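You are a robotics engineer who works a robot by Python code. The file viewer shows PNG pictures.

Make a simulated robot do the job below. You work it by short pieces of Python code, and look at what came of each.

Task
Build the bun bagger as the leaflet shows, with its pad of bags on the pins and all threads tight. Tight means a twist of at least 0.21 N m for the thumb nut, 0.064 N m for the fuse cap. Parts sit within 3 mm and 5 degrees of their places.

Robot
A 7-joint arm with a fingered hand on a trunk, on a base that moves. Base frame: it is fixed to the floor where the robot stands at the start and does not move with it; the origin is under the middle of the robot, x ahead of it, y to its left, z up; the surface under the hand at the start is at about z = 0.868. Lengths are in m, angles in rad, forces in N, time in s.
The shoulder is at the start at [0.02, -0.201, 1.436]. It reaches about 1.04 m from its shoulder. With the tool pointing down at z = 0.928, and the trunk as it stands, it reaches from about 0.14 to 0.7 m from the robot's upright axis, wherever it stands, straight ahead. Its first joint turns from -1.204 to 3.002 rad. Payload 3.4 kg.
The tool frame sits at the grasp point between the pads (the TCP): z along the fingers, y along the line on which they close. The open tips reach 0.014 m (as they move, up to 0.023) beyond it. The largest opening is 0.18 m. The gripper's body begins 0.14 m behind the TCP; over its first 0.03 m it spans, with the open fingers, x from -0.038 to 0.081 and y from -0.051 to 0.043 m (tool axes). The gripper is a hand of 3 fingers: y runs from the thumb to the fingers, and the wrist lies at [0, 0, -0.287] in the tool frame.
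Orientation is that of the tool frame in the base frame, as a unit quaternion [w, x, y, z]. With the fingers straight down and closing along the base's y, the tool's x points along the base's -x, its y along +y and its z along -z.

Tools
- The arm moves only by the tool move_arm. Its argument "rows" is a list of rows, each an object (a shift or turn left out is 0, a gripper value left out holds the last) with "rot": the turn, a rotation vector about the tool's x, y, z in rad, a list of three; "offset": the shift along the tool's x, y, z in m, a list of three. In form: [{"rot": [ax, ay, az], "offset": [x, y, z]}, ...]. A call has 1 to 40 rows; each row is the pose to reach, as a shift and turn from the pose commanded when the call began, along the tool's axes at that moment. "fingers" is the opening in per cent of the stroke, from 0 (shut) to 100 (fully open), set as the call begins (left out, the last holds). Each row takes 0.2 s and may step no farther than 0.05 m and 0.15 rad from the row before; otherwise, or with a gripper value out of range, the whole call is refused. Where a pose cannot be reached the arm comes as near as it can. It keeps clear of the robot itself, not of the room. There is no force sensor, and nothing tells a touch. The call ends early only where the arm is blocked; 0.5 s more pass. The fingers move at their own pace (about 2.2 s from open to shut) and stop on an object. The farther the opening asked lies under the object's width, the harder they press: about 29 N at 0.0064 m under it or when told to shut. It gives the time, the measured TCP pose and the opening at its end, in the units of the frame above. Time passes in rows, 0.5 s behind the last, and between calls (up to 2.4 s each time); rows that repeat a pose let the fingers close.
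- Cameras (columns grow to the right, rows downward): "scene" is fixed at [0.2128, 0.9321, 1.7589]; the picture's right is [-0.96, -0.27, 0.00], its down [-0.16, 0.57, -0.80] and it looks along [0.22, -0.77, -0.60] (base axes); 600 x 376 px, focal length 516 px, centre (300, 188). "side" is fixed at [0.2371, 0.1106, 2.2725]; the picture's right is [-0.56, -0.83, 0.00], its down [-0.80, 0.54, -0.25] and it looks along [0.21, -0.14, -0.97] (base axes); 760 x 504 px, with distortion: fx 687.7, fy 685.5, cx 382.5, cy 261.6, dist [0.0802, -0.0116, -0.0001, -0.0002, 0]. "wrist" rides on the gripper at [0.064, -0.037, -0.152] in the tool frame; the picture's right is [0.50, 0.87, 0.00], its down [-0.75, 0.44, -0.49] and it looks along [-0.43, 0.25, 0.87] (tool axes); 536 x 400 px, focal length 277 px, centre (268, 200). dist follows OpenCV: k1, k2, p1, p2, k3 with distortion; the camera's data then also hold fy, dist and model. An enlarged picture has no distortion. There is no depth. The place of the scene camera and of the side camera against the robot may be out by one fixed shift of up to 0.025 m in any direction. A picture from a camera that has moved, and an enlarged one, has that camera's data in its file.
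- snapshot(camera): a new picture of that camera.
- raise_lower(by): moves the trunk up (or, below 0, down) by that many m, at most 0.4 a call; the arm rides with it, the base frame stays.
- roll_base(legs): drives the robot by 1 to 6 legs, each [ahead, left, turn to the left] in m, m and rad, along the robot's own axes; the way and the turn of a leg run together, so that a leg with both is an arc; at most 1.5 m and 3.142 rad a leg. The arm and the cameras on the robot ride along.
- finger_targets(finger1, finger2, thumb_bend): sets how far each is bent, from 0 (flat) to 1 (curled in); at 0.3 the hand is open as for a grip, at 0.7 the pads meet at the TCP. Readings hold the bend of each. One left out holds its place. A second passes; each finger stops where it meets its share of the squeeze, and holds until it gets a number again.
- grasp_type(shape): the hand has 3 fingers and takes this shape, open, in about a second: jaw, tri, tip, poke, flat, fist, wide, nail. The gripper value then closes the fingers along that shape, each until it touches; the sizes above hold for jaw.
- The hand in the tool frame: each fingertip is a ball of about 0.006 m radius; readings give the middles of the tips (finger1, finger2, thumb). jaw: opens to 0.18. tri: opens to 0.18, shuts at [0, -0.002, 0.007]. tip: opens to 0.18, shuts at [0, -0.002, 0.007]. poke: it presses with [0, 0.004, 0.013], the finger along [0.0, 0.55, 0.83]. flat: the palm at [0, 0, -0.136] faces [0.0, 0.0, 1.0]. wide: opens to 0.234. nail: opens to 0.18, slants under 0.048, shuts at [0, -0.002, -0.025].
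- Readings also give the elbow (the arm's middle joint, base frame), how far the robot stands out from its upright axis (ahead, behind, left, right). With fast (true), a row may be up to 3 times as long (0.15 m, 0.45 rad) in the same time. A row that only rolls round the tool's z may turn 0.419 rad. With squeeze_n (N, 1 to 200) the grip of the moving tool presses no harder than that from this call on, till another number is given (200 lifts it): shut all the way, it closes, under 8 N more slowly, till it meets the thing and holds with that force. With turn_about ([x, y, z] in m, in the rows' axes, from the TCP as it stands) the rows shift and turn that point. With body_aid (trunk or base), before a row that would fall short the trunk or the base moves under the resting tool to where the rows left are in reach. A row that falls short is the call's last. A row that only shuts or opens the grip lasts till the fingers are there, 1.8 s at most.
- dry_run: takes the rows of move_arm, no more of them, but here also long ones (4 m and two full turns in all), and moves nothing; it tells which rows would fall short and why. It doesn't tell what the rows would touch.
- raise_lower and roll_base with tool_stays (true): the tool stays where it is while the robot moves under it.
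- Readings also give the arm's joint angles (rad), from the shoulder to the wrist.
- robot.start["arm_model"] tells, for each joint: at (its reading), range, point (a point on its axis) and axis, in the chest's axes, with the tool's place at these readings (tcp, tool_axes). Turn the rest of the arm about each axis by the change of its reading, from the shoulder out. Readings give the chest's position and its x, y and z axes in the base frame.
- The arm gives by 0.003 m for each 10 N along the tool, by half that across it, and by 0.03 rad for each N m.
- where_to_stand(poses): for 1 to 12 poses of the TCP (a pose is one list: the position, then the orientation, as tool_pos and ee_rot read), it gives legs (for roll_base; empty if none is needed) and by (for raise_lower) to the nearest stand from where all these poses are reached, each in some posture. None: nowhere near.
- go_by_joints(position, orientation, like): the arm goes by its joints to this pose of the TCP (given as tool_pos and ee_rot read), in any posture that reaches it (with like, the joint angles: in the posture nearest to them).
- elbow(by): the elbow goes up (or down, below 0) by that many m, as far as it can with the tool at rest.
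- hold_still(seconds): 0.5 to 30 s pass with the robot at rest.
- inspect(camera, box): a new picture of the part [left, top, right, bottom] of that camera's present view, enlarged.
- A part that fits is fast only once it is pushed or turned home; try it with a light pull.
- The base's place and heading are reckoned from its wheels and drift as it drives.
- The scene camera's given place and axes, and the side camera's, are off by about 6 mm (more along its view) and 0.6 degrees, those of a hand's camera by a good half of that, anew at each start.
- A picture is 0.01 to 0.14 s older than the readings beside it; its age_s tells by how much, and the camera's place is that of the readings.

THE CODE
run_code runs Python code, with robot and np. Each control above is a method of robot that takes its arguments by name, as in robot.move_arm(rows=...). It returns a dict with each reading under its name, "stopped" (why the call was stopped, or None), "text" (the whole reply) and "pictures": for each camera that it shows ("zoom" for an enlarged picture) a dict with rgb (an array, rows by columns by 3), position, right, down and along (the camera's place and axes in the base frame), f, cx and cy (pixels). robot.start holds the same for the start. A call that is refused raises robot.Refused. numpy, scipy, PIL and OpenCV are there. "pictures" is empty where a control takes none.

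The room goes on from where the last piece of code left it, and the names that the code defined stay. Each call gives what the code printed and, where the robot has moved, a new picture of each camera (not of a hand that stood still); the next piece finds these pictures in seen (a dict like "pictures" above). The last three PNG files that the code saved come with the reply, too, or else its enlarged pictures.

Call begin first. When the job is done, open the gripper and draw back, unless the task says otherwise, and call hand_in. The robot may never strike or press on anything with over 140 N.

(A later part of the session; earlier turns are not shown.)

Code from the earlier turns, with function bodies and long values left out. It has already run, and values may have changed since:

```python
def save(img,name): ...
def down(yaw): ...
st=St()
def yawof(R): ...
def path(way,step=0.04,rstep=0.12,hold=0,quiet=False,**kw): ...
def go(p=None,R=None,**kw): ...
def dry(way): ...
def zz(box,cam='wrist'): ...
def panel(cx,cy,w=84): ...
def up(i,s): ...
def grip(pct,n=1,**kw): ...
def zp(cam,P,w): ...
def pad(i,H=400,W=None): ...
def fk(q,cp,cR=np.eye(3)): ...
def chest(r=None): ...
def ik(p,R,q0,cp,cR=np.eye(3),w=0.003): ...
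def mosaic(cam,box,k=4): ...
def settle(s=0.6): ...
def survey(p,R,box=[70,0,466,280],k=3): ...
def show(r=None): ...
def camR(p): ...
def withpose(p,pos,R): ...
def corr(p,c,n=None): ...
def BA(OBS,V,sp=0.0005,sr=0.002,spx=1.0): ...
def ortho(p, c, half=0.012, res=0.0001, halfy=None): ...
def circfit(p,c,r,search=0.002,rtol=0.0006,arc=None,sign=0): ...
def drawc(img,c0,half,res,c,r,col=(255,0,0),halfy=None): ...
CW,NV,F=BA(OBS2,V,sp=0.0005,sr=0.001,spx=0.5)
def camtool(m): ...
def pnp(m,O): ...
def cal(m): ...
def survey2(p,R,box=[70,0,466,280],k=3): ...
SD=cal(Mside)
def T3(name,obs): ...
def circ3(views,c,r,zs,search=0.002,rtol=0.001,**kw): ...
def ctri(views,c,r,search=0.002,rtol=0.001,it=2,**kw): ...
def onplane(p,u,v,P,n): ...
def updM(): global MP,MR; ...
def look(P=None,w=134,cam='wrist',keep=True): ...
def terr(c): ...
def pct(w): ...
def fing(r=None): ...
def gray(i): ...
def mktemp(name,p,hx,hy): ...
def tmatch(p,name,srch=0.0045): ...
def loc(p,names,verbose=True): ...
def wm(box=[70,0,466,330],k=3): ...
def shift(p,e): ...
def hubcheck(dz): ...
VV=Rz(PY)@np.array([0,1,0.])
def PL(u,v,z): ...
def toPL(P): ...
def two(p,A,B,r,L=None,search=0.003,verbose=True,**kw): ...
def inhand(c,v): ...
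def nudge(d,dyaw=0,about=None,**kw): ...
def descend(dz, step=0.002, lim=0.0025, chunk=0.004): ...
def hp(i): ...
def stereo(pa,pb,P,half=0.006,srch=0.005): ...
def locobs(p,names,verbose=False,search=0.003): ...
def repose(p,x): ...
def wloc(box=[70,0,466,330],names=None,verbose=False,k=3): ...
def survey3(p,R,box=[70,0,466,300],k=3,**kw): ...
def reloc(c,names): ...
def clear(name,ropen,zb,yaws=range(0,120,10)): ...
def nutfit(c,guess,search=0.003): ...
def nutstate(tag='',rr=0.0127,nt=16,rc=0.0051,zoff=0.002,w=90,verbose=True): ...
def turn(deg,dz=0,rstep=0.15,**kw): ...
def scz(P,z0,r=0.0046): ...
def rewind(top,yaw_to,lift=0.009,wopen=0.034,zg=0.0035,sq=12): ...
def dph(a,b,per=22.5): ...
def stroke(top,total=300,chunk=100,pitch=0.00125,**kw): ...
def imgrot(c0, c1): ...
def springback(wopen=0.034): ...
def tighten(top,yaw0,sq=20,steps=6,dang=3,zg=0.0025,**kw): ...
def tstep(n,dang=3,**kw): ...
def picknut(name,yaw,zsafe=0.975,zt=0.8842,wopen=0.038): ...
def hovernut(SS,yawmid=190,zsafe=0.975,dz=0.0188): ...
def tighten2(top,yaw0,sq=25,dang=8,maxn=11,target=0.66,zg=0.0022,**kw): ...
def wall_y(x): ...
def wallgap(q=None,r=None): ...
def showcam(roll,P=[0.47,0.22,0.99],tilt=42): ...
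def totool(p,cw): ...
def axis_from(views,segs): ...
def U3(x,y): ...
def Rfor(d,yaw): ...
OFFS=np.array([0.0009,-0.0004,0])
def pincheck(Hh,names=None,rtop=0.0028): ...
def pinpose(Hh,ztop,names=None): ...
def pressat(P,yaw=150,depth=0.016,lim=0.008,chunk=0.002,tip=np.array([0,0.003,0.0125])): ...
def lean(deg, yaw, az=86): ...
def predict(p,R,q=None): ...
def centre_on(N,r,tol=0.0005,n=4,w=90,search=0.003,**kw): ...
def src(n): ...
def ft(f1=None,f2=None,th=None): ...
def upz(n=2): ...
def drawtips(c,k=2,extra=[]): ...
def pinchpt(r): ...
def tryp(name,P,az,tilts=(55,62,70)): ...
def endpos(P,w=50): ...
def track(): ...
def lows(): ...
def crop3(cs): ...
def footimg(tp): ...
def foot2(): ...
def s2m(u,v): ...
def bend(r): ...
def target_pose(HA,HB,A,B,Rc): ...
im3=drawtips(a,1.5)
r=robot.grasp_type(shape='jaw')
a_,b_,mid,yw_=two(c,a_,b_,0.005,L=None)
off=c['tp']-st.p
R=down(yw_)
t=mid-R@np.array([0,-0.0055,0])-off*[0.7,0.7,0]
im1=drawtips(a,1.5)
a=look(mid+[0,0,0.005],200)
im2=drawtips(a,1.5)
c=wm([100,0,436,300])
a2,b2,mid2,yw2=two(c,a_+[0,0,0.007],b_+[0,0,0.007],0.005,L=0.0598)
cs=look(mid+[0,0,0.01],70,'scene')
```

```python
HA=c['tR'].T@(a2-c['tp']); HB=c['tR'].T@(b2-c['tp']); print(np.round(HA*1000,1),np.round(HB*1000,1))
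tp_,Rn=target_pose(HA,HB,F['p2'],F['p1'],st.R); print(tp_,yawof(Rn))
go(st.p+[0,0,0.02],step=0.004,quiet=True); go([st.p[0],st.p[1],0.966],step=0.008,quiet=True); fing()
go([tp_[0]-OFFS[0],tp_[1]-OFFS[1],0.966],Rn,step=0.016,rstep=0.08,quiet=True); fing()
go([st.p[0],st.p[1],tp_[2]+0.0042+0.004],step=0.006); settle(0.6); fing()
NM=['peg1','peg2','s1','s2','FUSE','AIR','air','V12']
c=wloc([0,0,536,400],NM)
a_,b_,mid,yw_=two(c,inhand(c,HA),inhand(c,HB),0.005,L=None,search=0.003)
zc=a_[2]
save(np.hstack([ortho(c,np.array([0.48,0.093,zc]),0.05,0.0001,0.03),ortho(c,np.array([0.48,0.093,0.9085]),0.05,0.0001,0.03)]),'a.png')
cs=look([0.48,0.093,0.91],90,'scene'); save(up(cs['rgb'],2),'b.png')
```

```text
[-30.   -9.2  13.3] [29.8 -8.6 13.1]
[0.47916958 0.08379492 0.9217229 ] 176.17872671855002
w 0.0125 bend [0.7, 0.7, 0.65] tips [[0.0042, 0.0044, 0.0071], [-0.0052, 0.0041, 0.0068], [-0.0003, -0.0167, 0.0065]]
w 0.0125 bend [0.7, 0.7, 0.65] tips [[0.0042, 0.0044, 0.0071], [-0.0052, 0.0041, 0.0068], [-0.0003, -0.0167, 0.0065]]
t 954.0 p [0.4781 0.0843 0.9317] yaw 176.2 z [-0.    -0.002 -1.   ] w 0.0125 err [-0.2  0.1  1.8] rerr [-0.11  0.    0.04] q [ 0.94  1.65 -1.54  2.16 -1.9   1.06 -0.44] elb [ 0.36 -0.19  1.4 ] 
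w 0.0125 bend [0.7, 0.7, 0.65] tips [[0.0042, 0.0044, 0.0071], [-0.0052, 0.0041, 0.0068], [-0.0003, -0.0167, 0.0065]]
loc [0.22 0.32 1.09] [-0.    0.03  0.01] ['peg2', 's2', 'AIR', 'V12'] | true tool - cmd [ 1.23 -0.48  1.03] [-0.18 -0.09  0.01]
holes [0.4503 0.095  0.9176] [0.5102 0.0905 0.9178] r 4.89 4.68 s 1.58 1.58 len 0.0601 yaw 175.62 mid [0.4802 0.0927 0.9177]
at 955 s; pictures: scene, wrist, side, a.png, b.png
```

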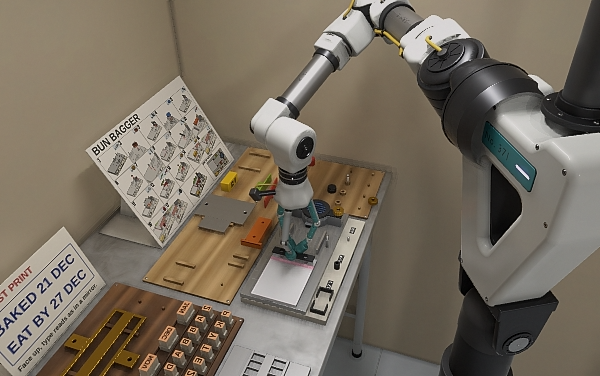

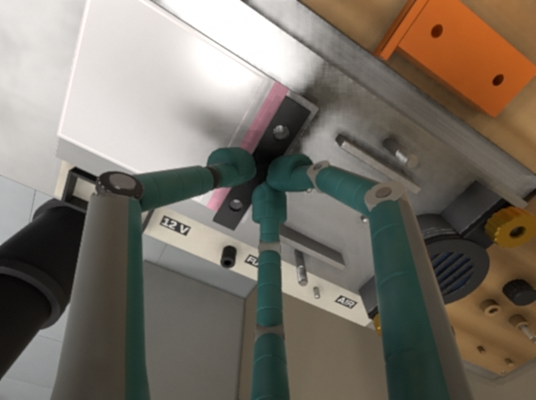

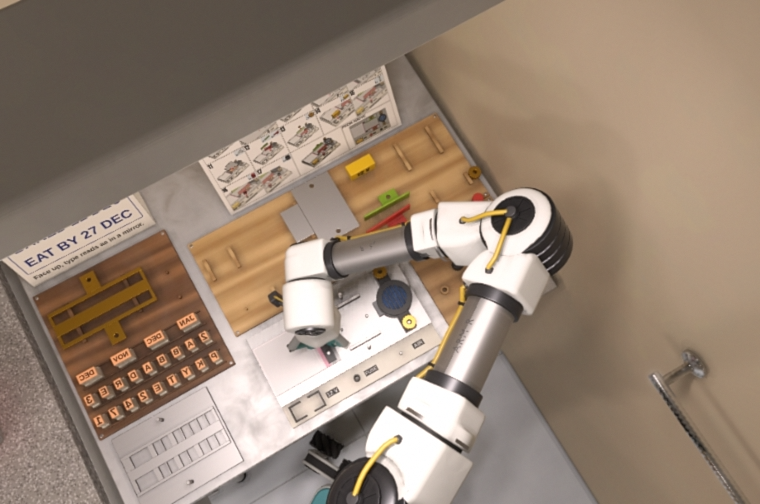

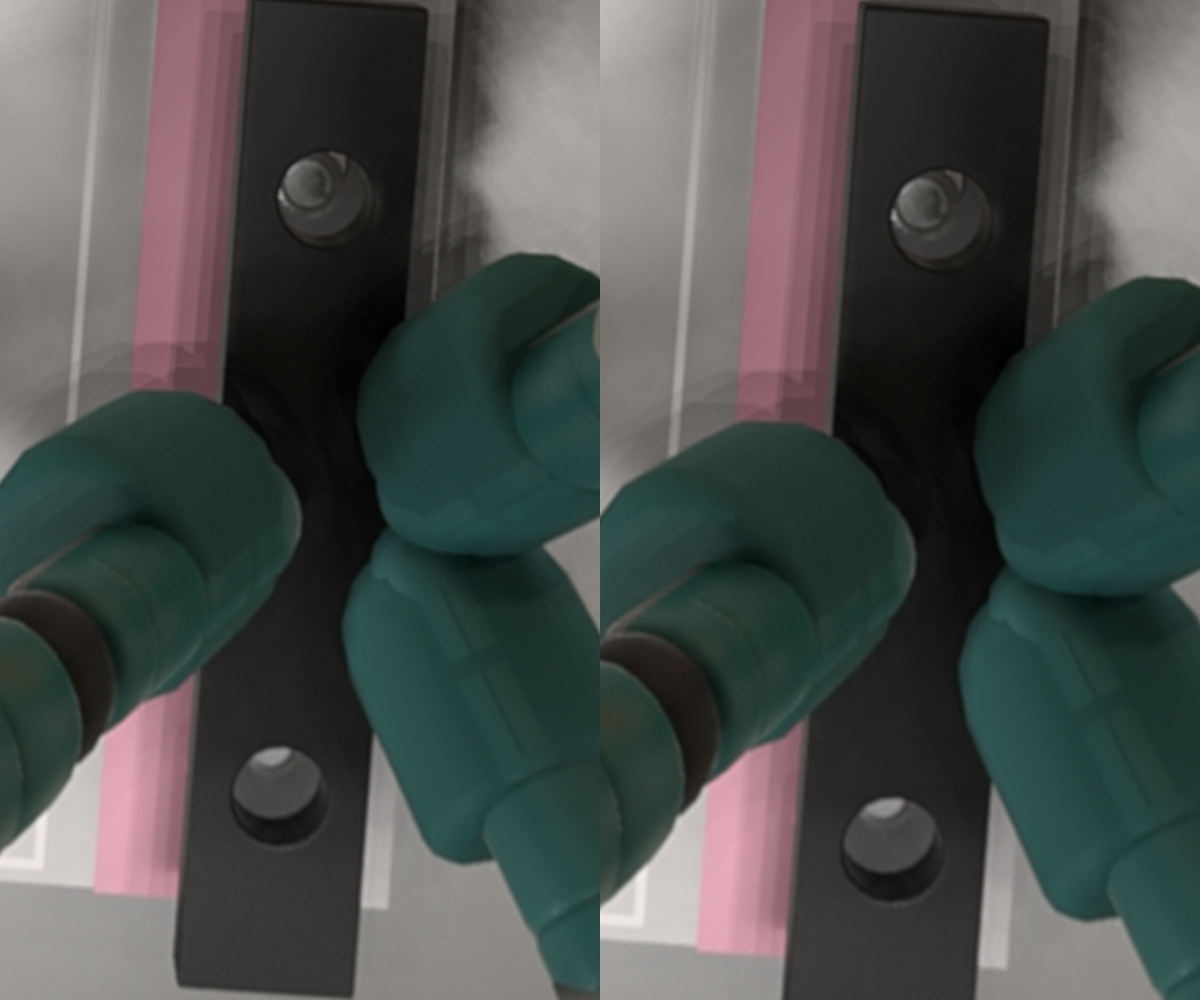

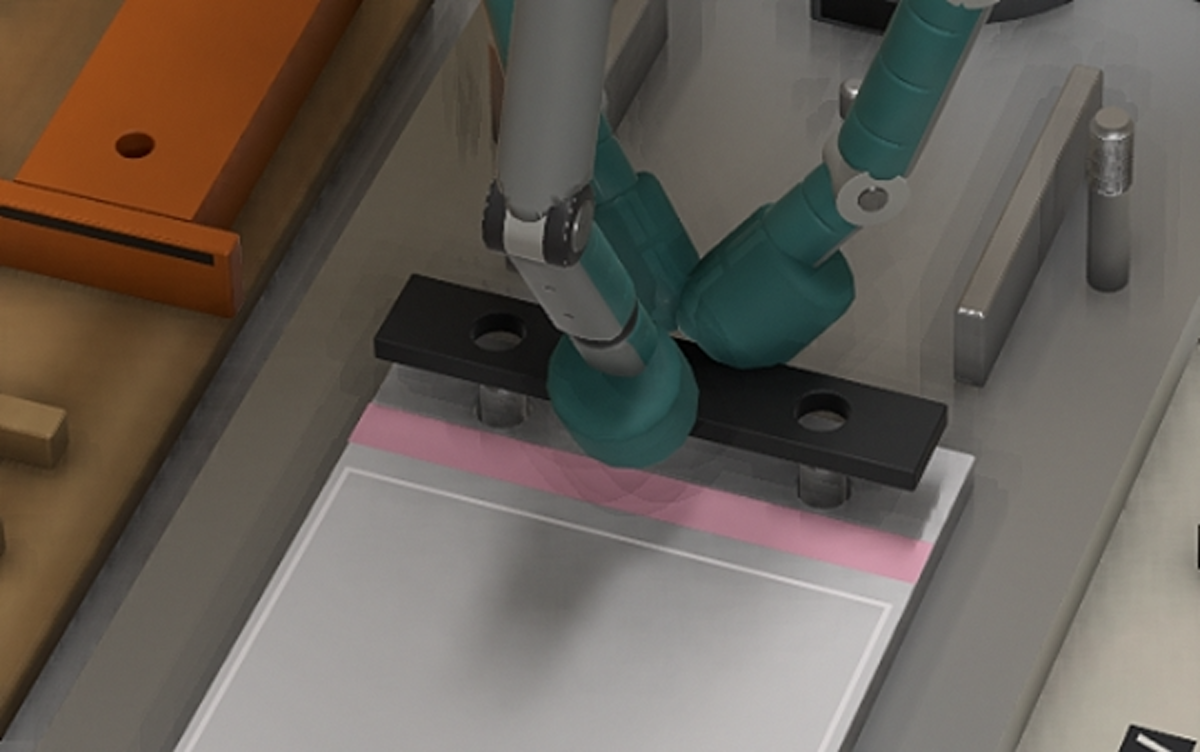

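```python
nudge([-0.0002,0,0],quiet=True)
ok=descend(0.0145,step=0.0015,lim=0.0024,chunk=0.003); fing()
cs=look([0.48,0.093,0.91],90,'scene'); save(up(cs['rgb'],1.5),'a.png')
if ok:
    grip(pct(0.036),1); settle(0.5)
    go(st.p+[0,0,0.04],step=0.01,quiet=True); settle(0.5)
    cs=look([0.48,0.093,0.91],90,'scene'); save(up(cs['rgb'],2),'b.png')
    D0=np.array([0.60,0.0,0.884]); save(ortho(SD,D0+[0.03,-0.02,0],0.14,0.0003),'c.png')
```

```text
z cmd 0.9269 held up -0.5 mm, xy err [ 1.2 -1.7] rot [-0.15 -0.04 -0.1 ] w 0.0125
  z cmd 0.9239 held up 1.4 mm, xy err [ 0.4 -1.5] rot [-0.21 -0.13  0.08] w 0.0125
  z cmd 0.9209 held up 1.4 mm, xy err [ 0.7 -1.4] rot [-0.2  -0.16 -0.06] w 0.0125
  z cmd 0.9179 held up 0.3 mm, xy err [ 0.5 -0.3] rot [-0.13 -0.16 -0.06] w 0.0125
  z cmd 0.9154 held up 0.5 mm, xy err [ 1.  -0.2] rot [-0.07 -0.09  0.05] w 0.0128
w 0.0128 bend [0.7, 0.7, 0.65] tips [[0.0042, 0.0044, 0.0071], [-0.0052, 0.0041, 0.0068], [-0.0003, -0.0167, 0.0065]]
at 962 s; pictures: scene, wrist, side, a.png, b.png, c.png
```

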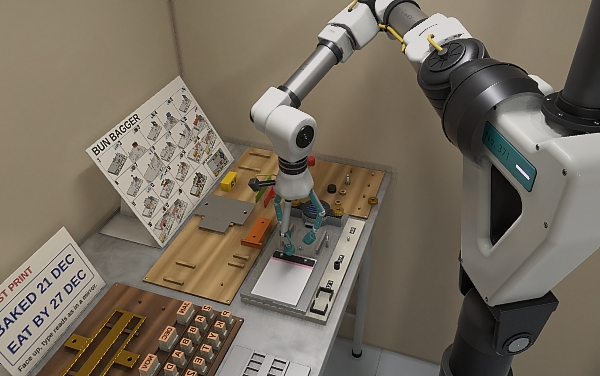

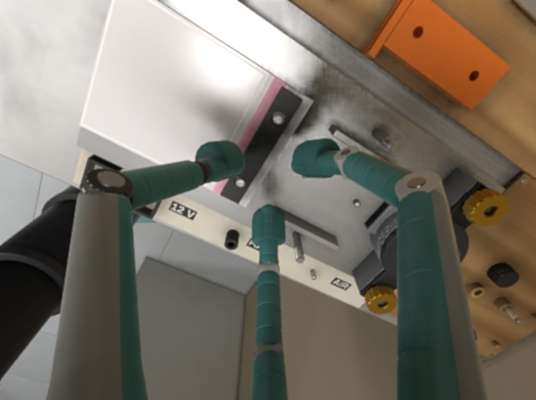

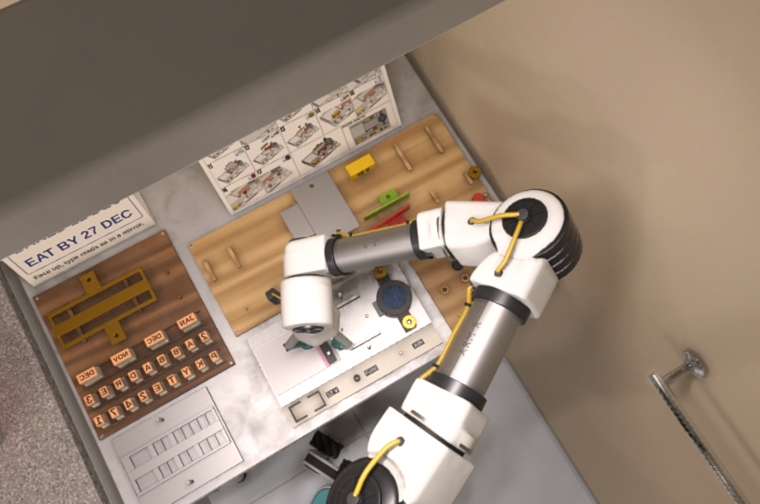

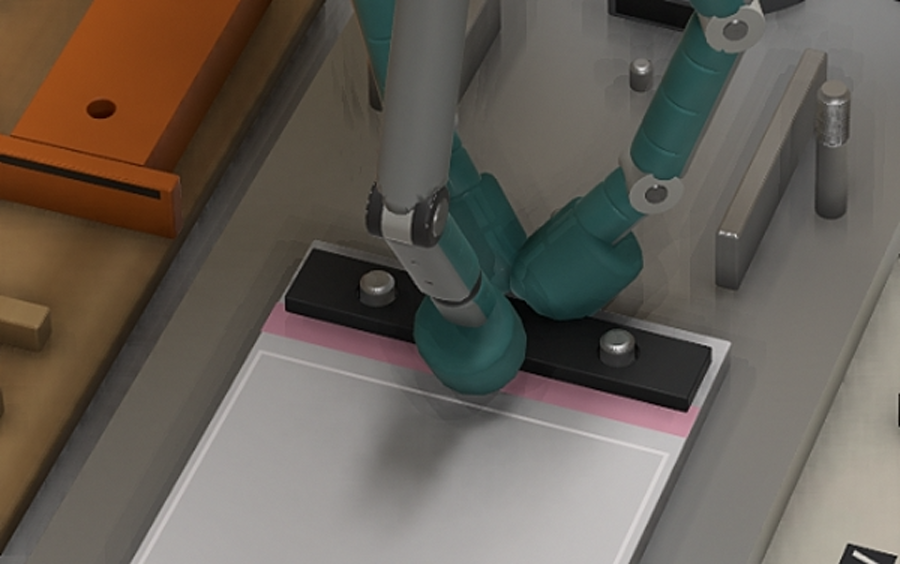

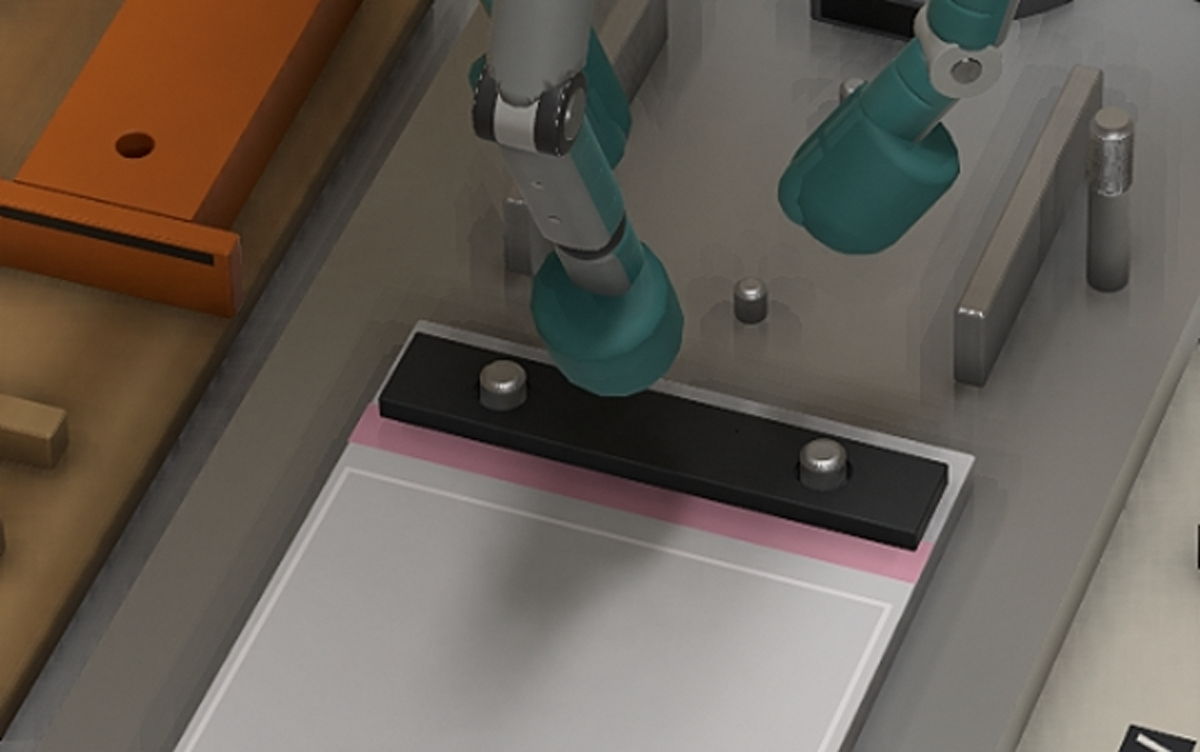

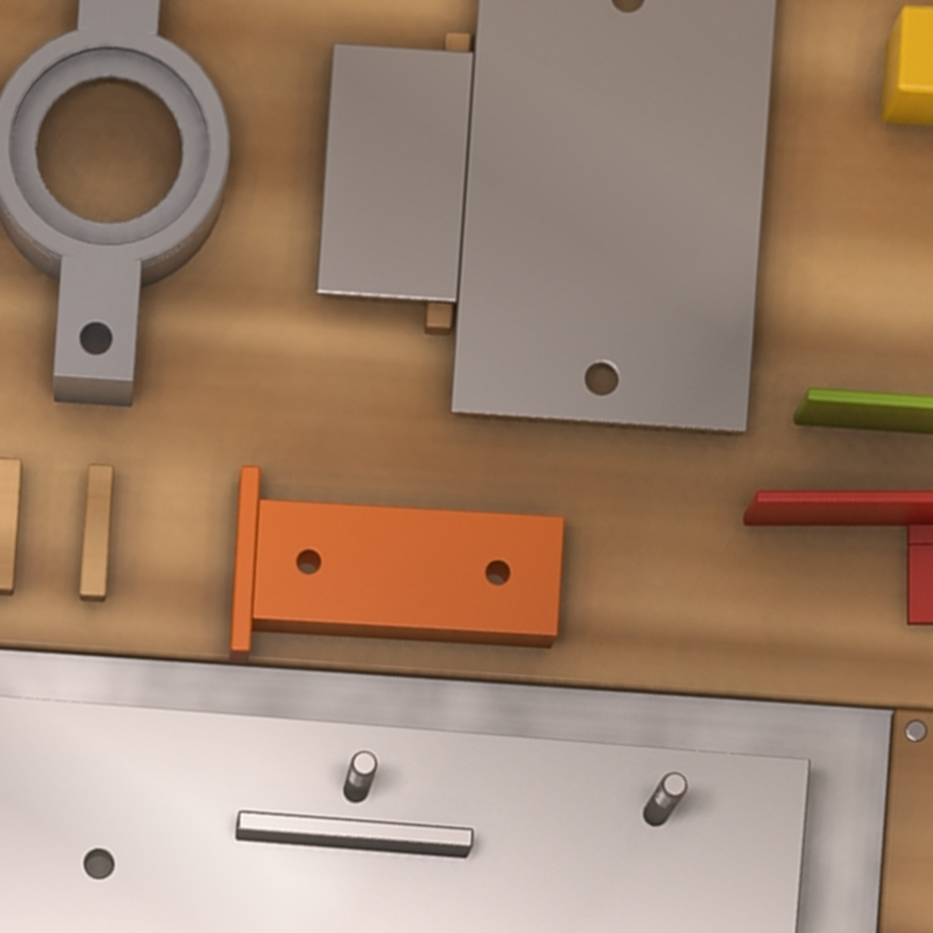

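```python
D1=F['d1'].copy(); D2=F['d2'].copy(); Dm=(D1+D2)/2
R=down(86.7); t=Dm+np.array([0,0.003,0])-R@np.array([0,-0.008,0])-OFFS
go([0.52,0.06,0.975],down(130),quiet=True,rstep=0.14,fingers=pct(0.066),squeeze_n=30)
go([t[0],t[1],0.97],R,quiet=True,rstep=0.14)
go([t[0],t[1],0.915],step=0.015,quiet=True); settle(0.6); fing()
c=wm([0,0,536,400]); a_,b_,mid,yw_=two(c,D1,D2,0.0035,L=0.0569); off=c['tp']-st.p; print(np.round(off*1000,1), np.linalg.norm(F['peg1']-F['peg2']))
save(ortho(c,Dm,0.07,0.0002),'a.png')
```

```text
w 0.0648 bend [0.55, 0.55, 0.56] tips [[0.0341, 0.0202, 0.0076], [-0.0333, 0.0196, 0.0071], [-0.0004, -0.0394, 0.009]]
holes [0.6016 0.0292 0.8824] [ 0.5983 -0.0276  0.8824] r 3.62 3.67 s 2.21 1.91 len 0.0564 yaw 86.64 mid [0.6    0.0008 0.8824]
[ 0.8  1.3 -0.2] 0.056800881930876894
at 967 s; pictures: scene, wrist, side, a.png
```

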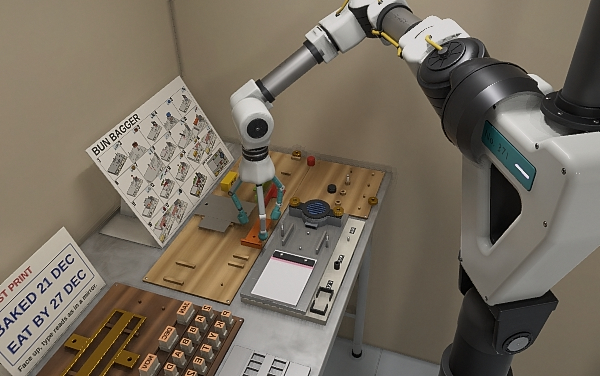

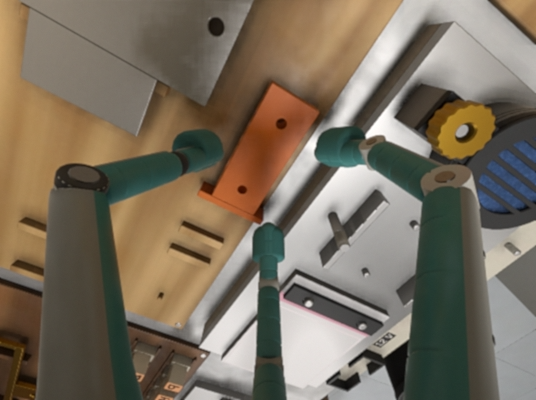

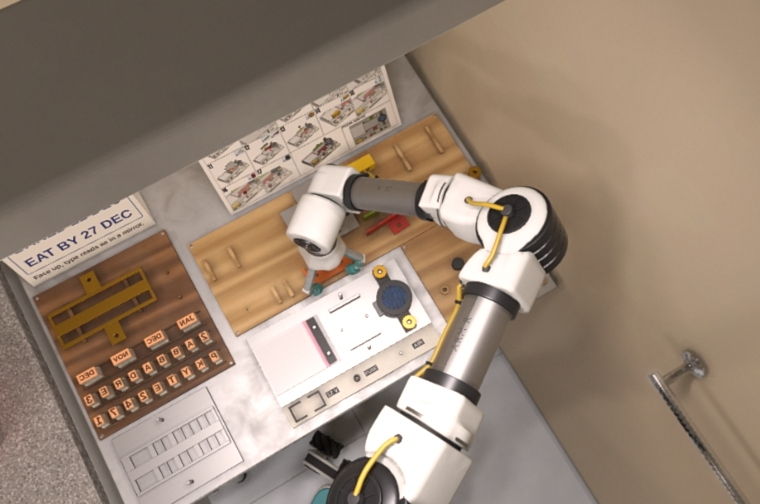

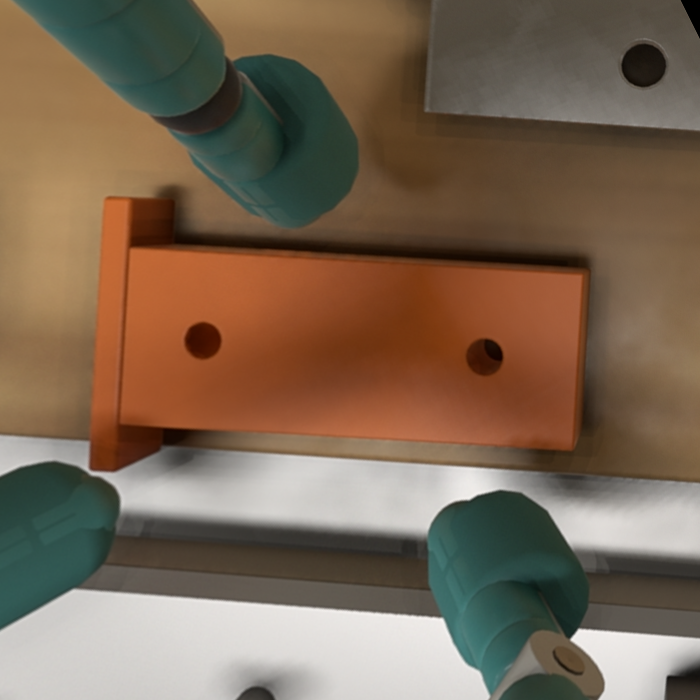

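```python
R=down(yw_); Vd=np.array([np.cos(np.radians(yw_)),np.sin(np.radians(yw_)),0])
t=mid-Vd*0.002-R@np.array([0,-0.0088,0])-np.array([0.0009,0.0004,0])
go([t[0],t[1],0.90],R,step=0.008,quiet=True,fingers=pct(0.061))
go([t[0],t[1],0.8845],step=0.004,quiet=True); print(np.round(upz()*1000,1))
grip(0,1,squeeze_n=8); settle(0.5); fing()
go(st.p+[0,0,0.015],step=0.005,quiet=True); fing()
c=wm([100,0,436,300]); a2,b2,mid2,yw2=two(c,a_+[0,0,0.015],b_+[0,0,0.015],0.0036,L=0.0568); print(np.round((c['tp']-st.p)*1000,1))
HA=c['tR'].T@(a2-c['tp']); HB=c['tR'].T@(b2-c['tp']); print(np.round(HA*1000,1),np.round(HB*1000,1))
cs=look(mid+[0,0,0.01],70,'scene'); save(up(cs['rgb'],1.5),'c.png'); save(ortho(c,mid2,0.07,0.0002),'a.png')
```

```text
[ 0.1 -0.2  0.4]
w 0.0435 bend [0.64, 0.64, 0.59] tips [[0.0157, 0.0124, 0.0053], [-0.0174, 0.0131, 0.0042], [-0.0001, -0.0303, 0.0069]]
w 0.0426 bend [0.64, 0.64, 0.59] tips [[0.0169, 0.0108, 0.0059], [-0.0167, 0.0125, 0.0064], [-0.0008, -0.031, 0.0071]]
holes [0.6002 0.0265 0.9001] [ 0.5981 -0.0302  0.9001] r 3.69 3.79 s 2.22 1.64 len 0.0578 yaw 87.90 mid [ 0.5991 -0.0018  0.9001]
[ 0.  -0.5  0.3]
[-28.7  -8.2  -0.3] [28.1 -9.6 -0.2]
at 972 s; pictures: scene, wrist, side, c.png, a.png
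```

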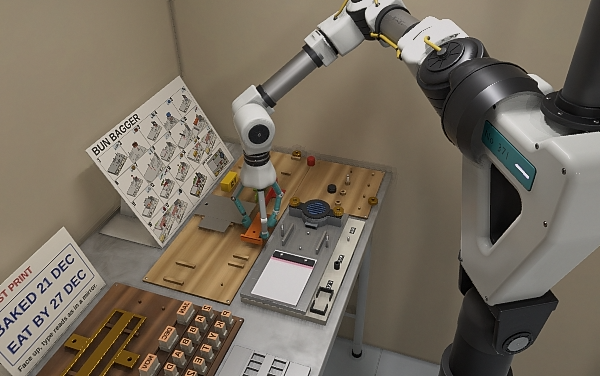

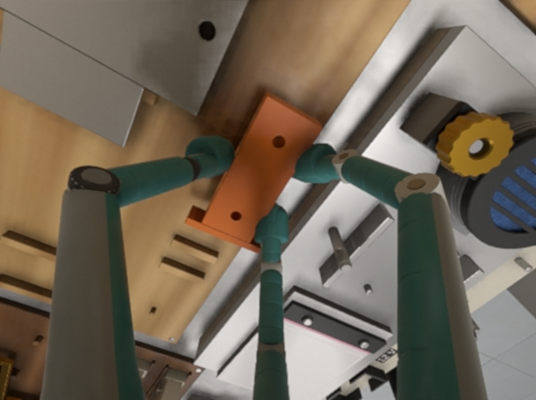

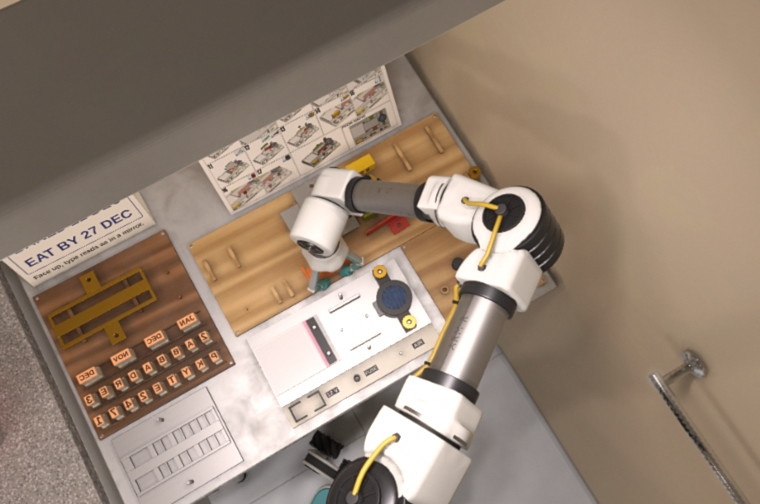

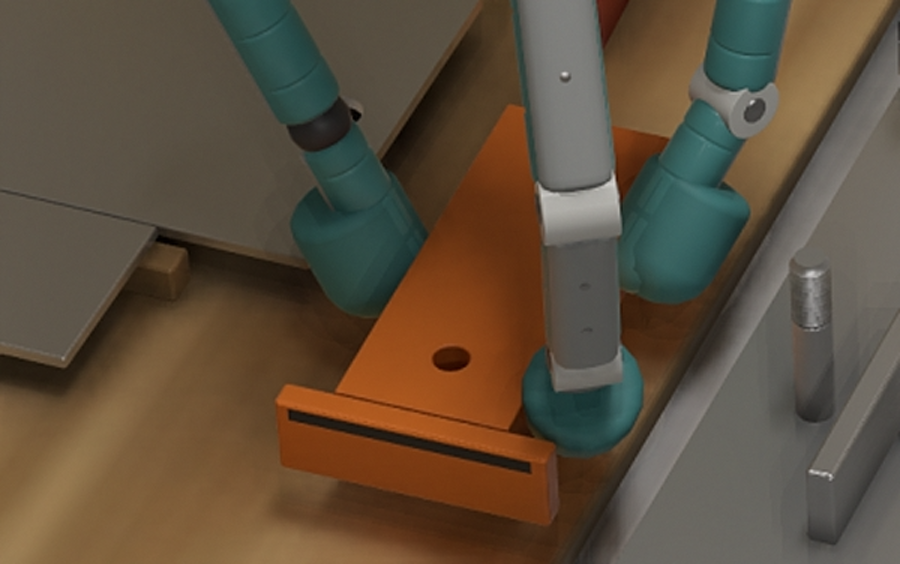

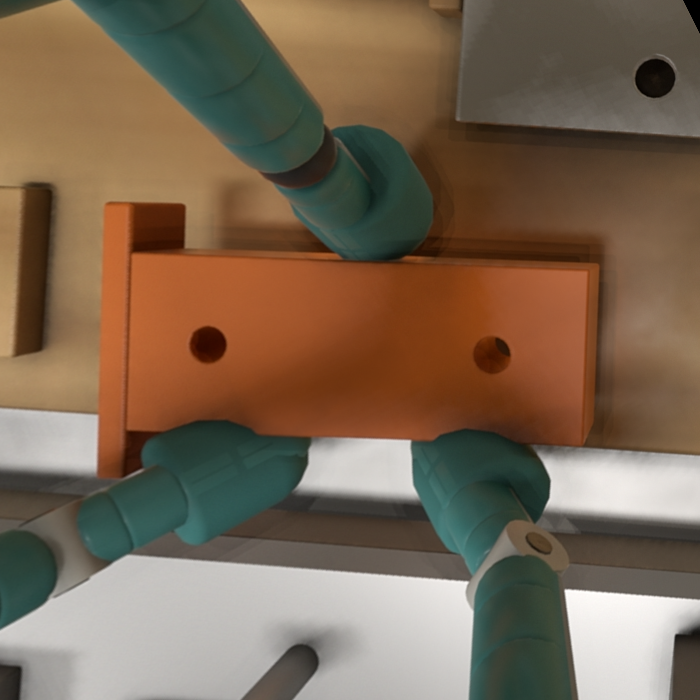

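```python
HA[2]=HB[2]=0.0008; o_=np.array(totool(c,c)['position'])
HA=c['tR'].T@(a2-c['tp']); HB=c['tR'].T@(b2-c['tp'])
tp_,Rn=target_pose(HA,HB,F['peg1'],F['peg2'],st.R); print(tp_,yawof(Rn))
go([st.p[0],st.p[1],0.962],step=0.012,quiet=True)
go([tp_[0]-OFFS[0],tp_[1]-OFFS[1],0.962],Rn,step=0.02,quiet=True); fing()
go([st.p[0],st.p[1],0.9085+0.0165+0.003],step=0.008); settle(0.6); fing()
F['p1']=np.array([0.5098,0.0905,0.9085]); F['p2']=np.array([0.4501,0.0949,0.9085])
NM=['s1','s2','FUSE','AIR','air','V12']
c=wloc([0,0,536,400],NM,verbose=True)
a_,b_,mid,yw_=two(c,inhand(c,HA),inhand(c,HB),0.0036,L=0.0568,search=0.003)
print('need',np.round(((F['peg1']+F['peg2'])/2-mid)*1000,2))
save(np.hstack([ortho(c,mid,0.045,0.00015,0.075)]),'a.png')
cs=look(mid,90,'scene'); save(up(cs['rgb'],2),'b.png')
```

```text
[0.46500775 0.02025526 0.89648911] 84.11042105864429
w 0.0425 bend [0.64, 0.64, 0.59] tips [[0.0169, 0.0108, 0.0059], [-0.0178, 0.012, 0.0062], [-0.0008, -0.031, 0.0071]]
t 977.0 p [0.4646 0.0187 0.9286] yaw 84.2 z [ 0.003 -0.    -1.   ] w 0.0425 err [ 0.5 -2.   0.6] rerr [-0.01 -0.16  0.05] q [ 0.88  1.81 -1.58  2.14 -1.85  0.92  0.99] elb [ 0.31 -0.21  1.44] 
w 0.0425 bend [0.64, 0.64, 0.59] tips [[0.0169, 0.0108, 0.0059], [-0.0178, 0.012, 0.0062], [-0.0008, -0.031, 0.0071]]
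   s1 [-0.44 -0.39] s 1.22 
   s2 [-1.11 -1.05] s 1.52 
   FUSE [-1.11 -1.04] s 0.99 
   AIR [-1.56 -1.07] s 0.31 bad
   air [-1.36 -1.03] s 1.81 
   V12 [-1.1  -0.95] s 0.99 
loc [ 0.69  0.8  -0.85] [ 0.1   0.02 -0.08] ['s1', 's2', 'FUSE', 'air', 'V12'] | true tool - cmd [ 0.78 -1.45  0.47] [-0.17 -0.07  0.09]
holes [0.476  0.0469 0.9286] [ 0.4715 -0.0097  0.9287] r 3.66 3.77 s 1.97 1.37 len 0.0568 yaw 85.47 mid [0.4738 0.0186 0.9286]
need [  0.13   1.03 -31.86]
at 978 s; pictures: scene, wrist, side, a.png, b.png
```

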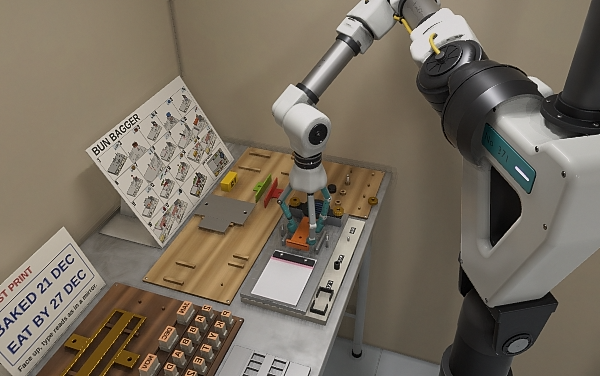

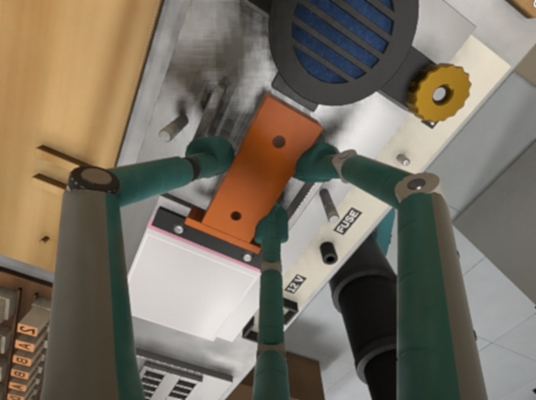

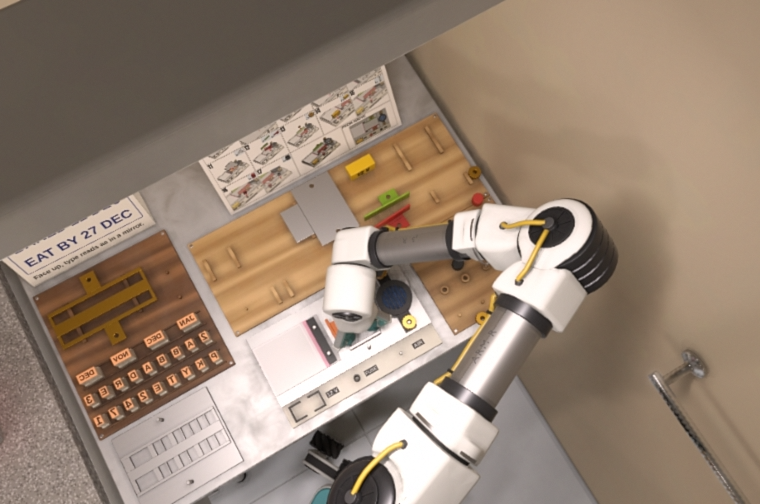

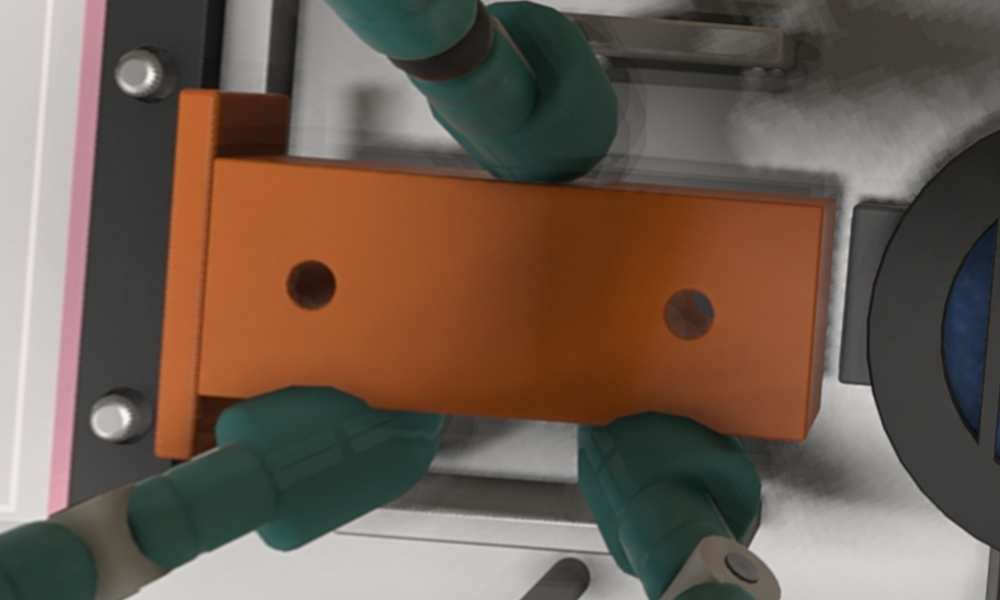

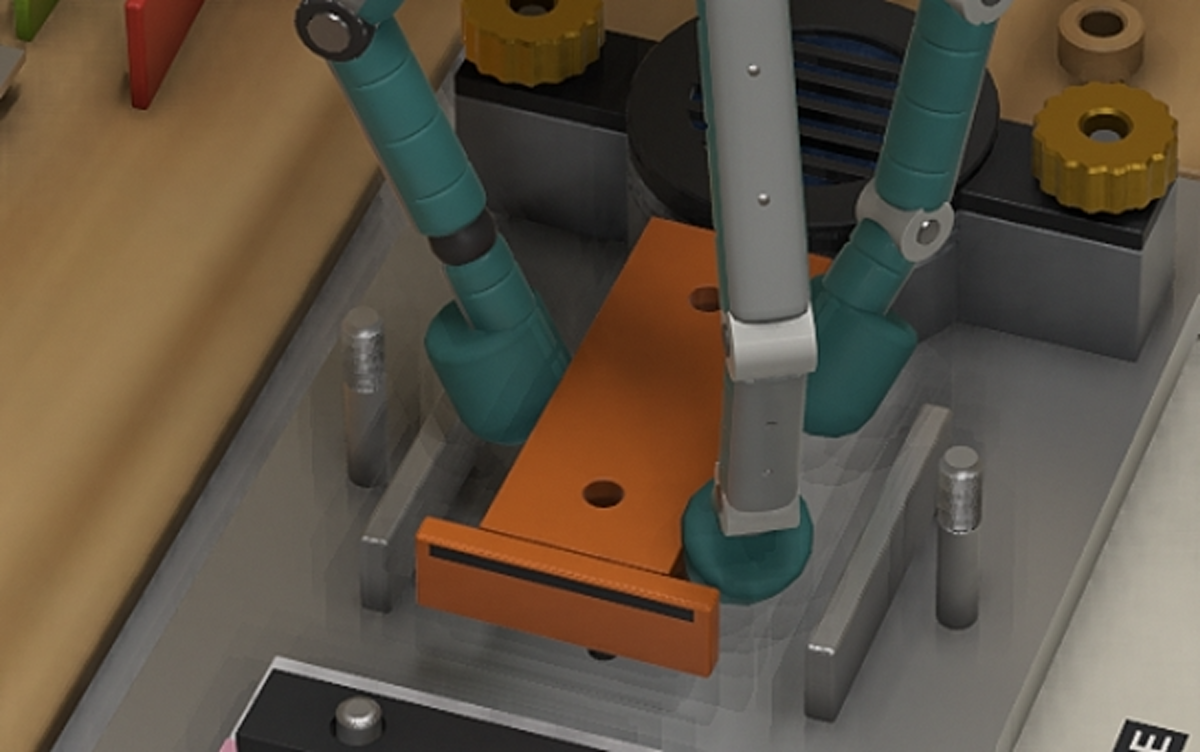

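```python
nudge([0.0001,0.0008,-0.0125],step=0.004,quiet=True); settle(0.5)
c=wloc([0,0,536,400],NM); a_,b_,mid,yw_=two(c,inhand(c,HA),inhand(c,HB),0.0036,L=0.0568,search=0.002)
e=(F['peg1']+F['peg2'])/2-mid; e[2]=0; print('need',np.round(e*1000,2))
if np.linalg.norm(e)>0.0004: nudge(e*0.8,quiet=True)
ok=descend(0.011,step=0.001,lim=0.0022,chunk=0.002); fing()
c=wloc([0,0,536,400],NM); a_,b_,mid,yw_=two(c,inhand(c,HA),inhand(c,HB),0.0036,L=0.0568,search=0.002)
save(np.hstack([ortho(c,mid,0.045,0.00015,0.075)]),'a.png')
cs=look(mid,90,'scene'); save(up(cs['rgb'],2),'b.png')
```

```text
loc [-0.56 -0.66  0.81] [0.   0.03 0.05] ['s2', 'FUSE', 'air', 'V12'] | true tool - cmd [ 0.85 -0.82  1.3 ] [-0.2  -0.08  0.17]
holes [0.4762 0.0484 0.9169] [ 0.4718 -0.0083  0.917 ] r 3.65 3.78 s 1.93 1.42 len 0.0568 yaw 85.56 mid [0.474  0.0201 0.917 ]
need [-0.05 -0.41  0.  ]
  z cmd 0.9135 held up -0.6 mm, xy err [ 1.  -0.8] rot [-0.2  -0.03  0.09] w 0.0425
  z cmd 0.9115 held up 0.9 mm, xy err [-1.1 -0.7] rot [-0.21 -0.1   0.17] w 0.0419
  z cmd 0.9095 held up 1.2 mm, xy err [ 0.4 -1.2] rot [-0.2  -0.21  0.12] w 0.0381
  z cmd 0.9075 held up 2.1 mm, xy err [ 0.6 -1.1] rot [-0.16 -0.02  0.1 ] w 0.0384
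  z cmd 0.9055 held up 2.8 mm, xy err [ 0.9 -0.7] rot [-0.24 -0.16  0.18] w 0.0392
w 0.0392 bend [0.65, 0.65, 0.6] tips [[0.0146, 0.0106, 0.0058], [-0.015, 0.0116, 0.0054], [-0.0002, -0.0297, 0.0076]]
loc [ 0.01 -0.13  0.31] [0.01 0.04 0.02] ['s2', 'FUSE', 'V12'] | true tool - cmd [ 0.73 -0.85  3.15] [-0.22 -0.12  0.21]
holes [0.4768 0.048  0.9089] [ 0.4722 -0.0086  0.909 ] r 3.65 3.73 s 2.02 1.49 len 0.0568 yaw 85.41 mid [0.4745 0.0197 0.909 ]
at 984 s; pictures: scene, wrist, side, a.png, b.png
```

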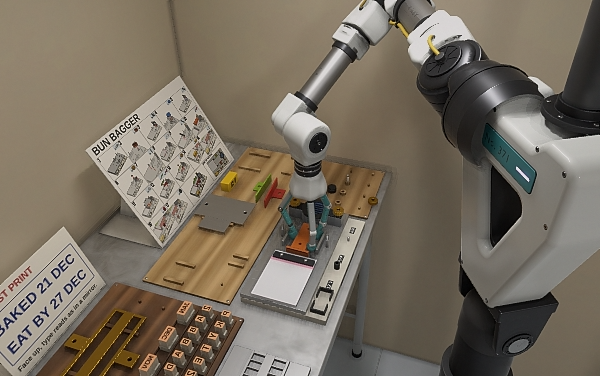

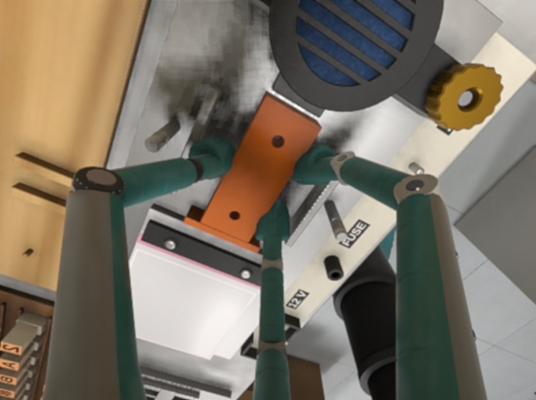

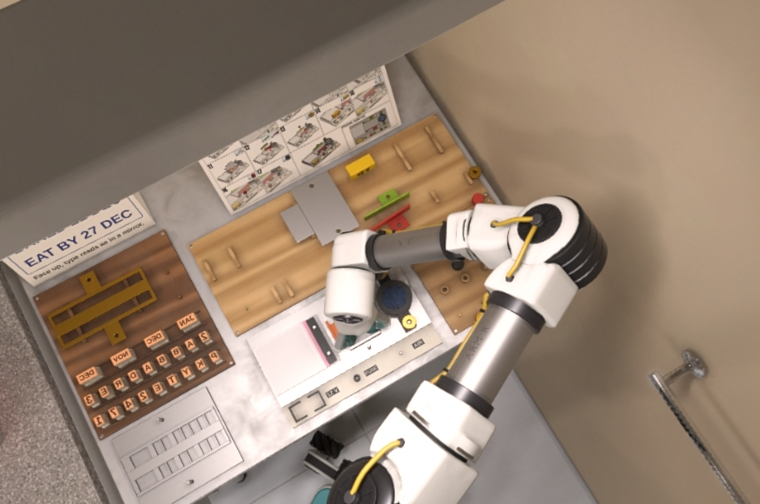

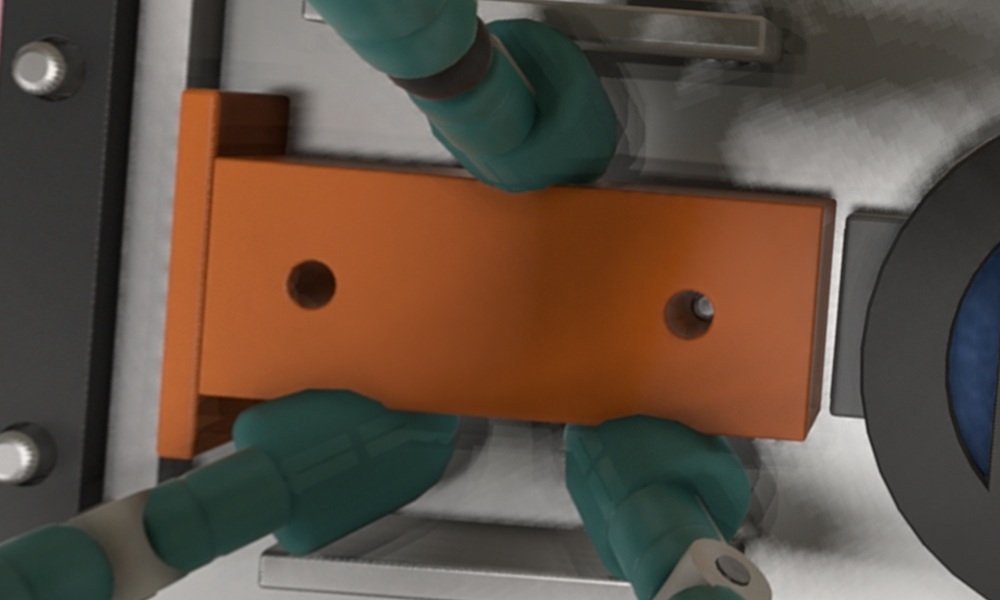

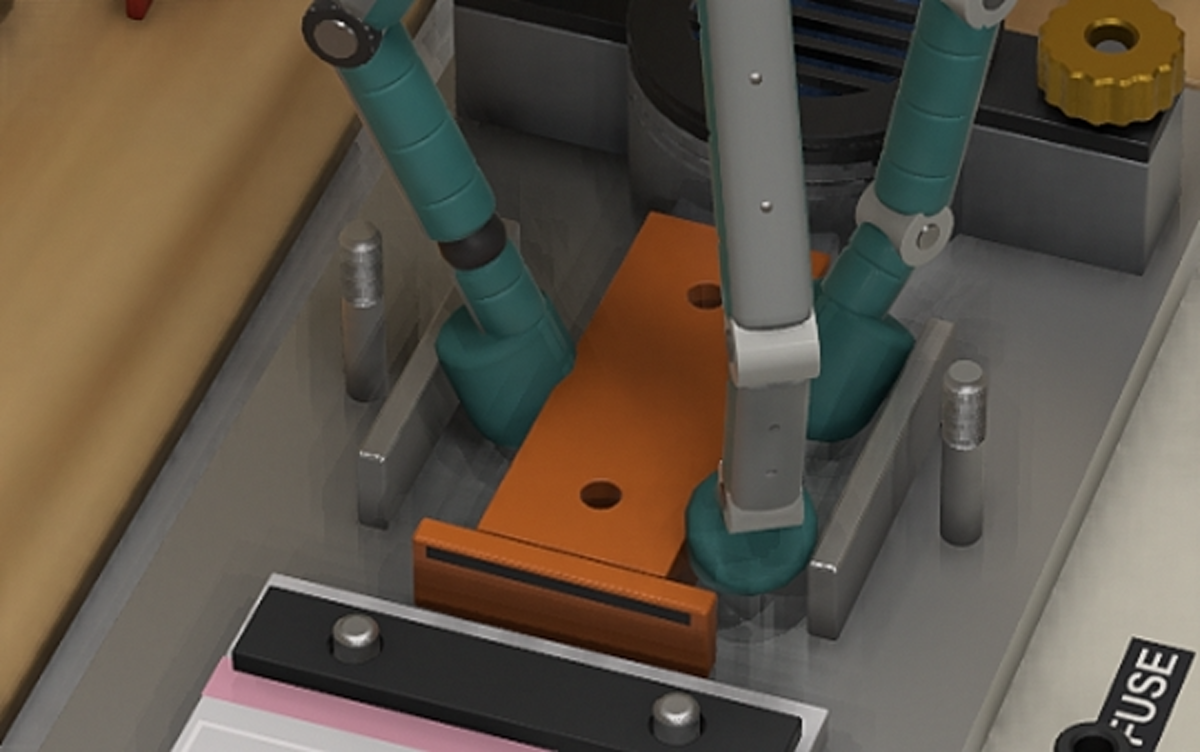

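```python
go(st.p+[0,0,0.002],quiet=True)
grip(pct(0.058),1); settle(0.5); fing()
go(st.p+[0,0,0.03],step=0.008,quiet=True); settle(0.5)
def ductz():
    cs=look([0.474,0.02,0.907],90,'scene'); r_=[]
    for k in ('peg1','peg2'):
        P=F[k].copy(); P[2]=0.9075; n1,r1,s1=circfit(cs,P,0.0036,0.003,0.0004,sign=1)
        o=np.array(cs['position']); d=n1-o; kk=((P[:2]-o[:2])@d[:2])/(d[:2]@d[:2]); X=o+kk*d; r_.append((round(X[2],4),round(s1,2)))
    print('duct top z (if xy nominal)',r_); return cs
go(None,down(150),rstep=0.14,quiet=True)
cs0=ductz()
for k,s in (('peg1',-1),('peg2',1)):
    P=F[k]+VV*0.008*s; P[2]=0.9085
    pressat(P,depth=0.016,lim=0.0075)
go(st.p+[0,0,0.015],quiet=True,fingers=pct(0.05)); cs=ductz()
save(np.hstack([cs0['rgb'],cs['rgb']]),'b.png')
```

```text
w 0.0583 bend [0.58, 0.57, 0.57] tips [[0.0303, 0.017, 0.0074], [-0.0296, 0.0177, 0.0068], [0.0002, -0.0342, 0.0074]]
duct top z (if xy nominal) [(np.float64(0.9082), np.float64(2.42)), (np.float64(0.9084), np.float64(2.34))]
w 0.0 bend [0.7, 0.7, 0.72] tips [[0.0037, 0.0046, 0.007], [-0.0034, 0.0046, 0.0086], [-0.0002, -0.0002, 0.0055]]
  cmd 0.9210 up 3.0 tipz 0.9115 xy [ 0.8 -1. ] w 0.0 [[4.0, 5.0, 7.0], [-4.0, 4.0, 7.0], [-0.0, -0.0, 6.0]]
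  cmd 0.9190 up 5.0 tipz 0.9115 xy [ 0.7 -1.1] w 0.0 [[4.0, 5.0, 7.0], [-4.0, 4.0, 7.0], [-0.0, -0.0, 6.0]]
  cmd 0.9170 up 6.8 tipz 0.9115 xy [ 0.6 -1. ] w 0.0 [[4.0, 5.0, 7.0], [-2.0, 5.0, 7.0], [0.0, -1.0, 5.0]]
  cmd 0.9150 up 9.0 tipz 0.9118 xy [ 0.1 -1.4] w 0.0 [[4.0, 5.0, 7.0], [-2.0, 5.0, 7.0], [0.0, -1.0, 5.0]]
w 0.0 bend [0.7, 0.7, 0.72] tips [[0.0046, 0.0036, 0.007], [-0.002, 0.0049, 0.0069], [-0.0001, 0.0006, 0.0045]]
  cmd 0.9210 up 3.0 tipz 0.9119 xy [ 0.2 -1.1] w 0.0 [[5.0, 4.0, 7.0], [-2.0, 5.0, 7.0], [-0.0, 1.0, 4.0]]
  cmd 0.9190 up 4.9 tipz 0.9117 xy [ 0.2 -1.2] w 0.0 [[5.0, 4.0, 7.0], [-2.0, 5.0, 7.0], [-0.0, 1.0, 4.0]]
  cmd 0.9170 up 5.6 tipz 0.9105 xy [ 0.7 -0.8] w 0.0 [[5.0, 4.0, 7.0], [-2.0, 5.0, 7.0], [-0.0, 1.0, 4.0]]
  cmd 0.9150 up 7.4 tipz 0.9103 xy [ 0.6 -0.8] w 0.0 [[5.0, 4.0, 7.0], [-2.0, 5.0, 7.0], [-0.0, 1.0, 4.0]]
  cmd 0.9130 up 9.3 tipz 0.9100 xy [ 0.5 -0.8] w 0.0 [[5.0, 4.0, 7.0], [-2.0, 5.0, 7.0], [-1.0, -0.0, 5.0]]
duct top z (if xy nominal) [(np.float64(0.9082), np.float64(2.87)), (np.float64(0.9084), np.float64(2.23))]
at 1006 s; pictures: scene, wrist, side, b.png
```

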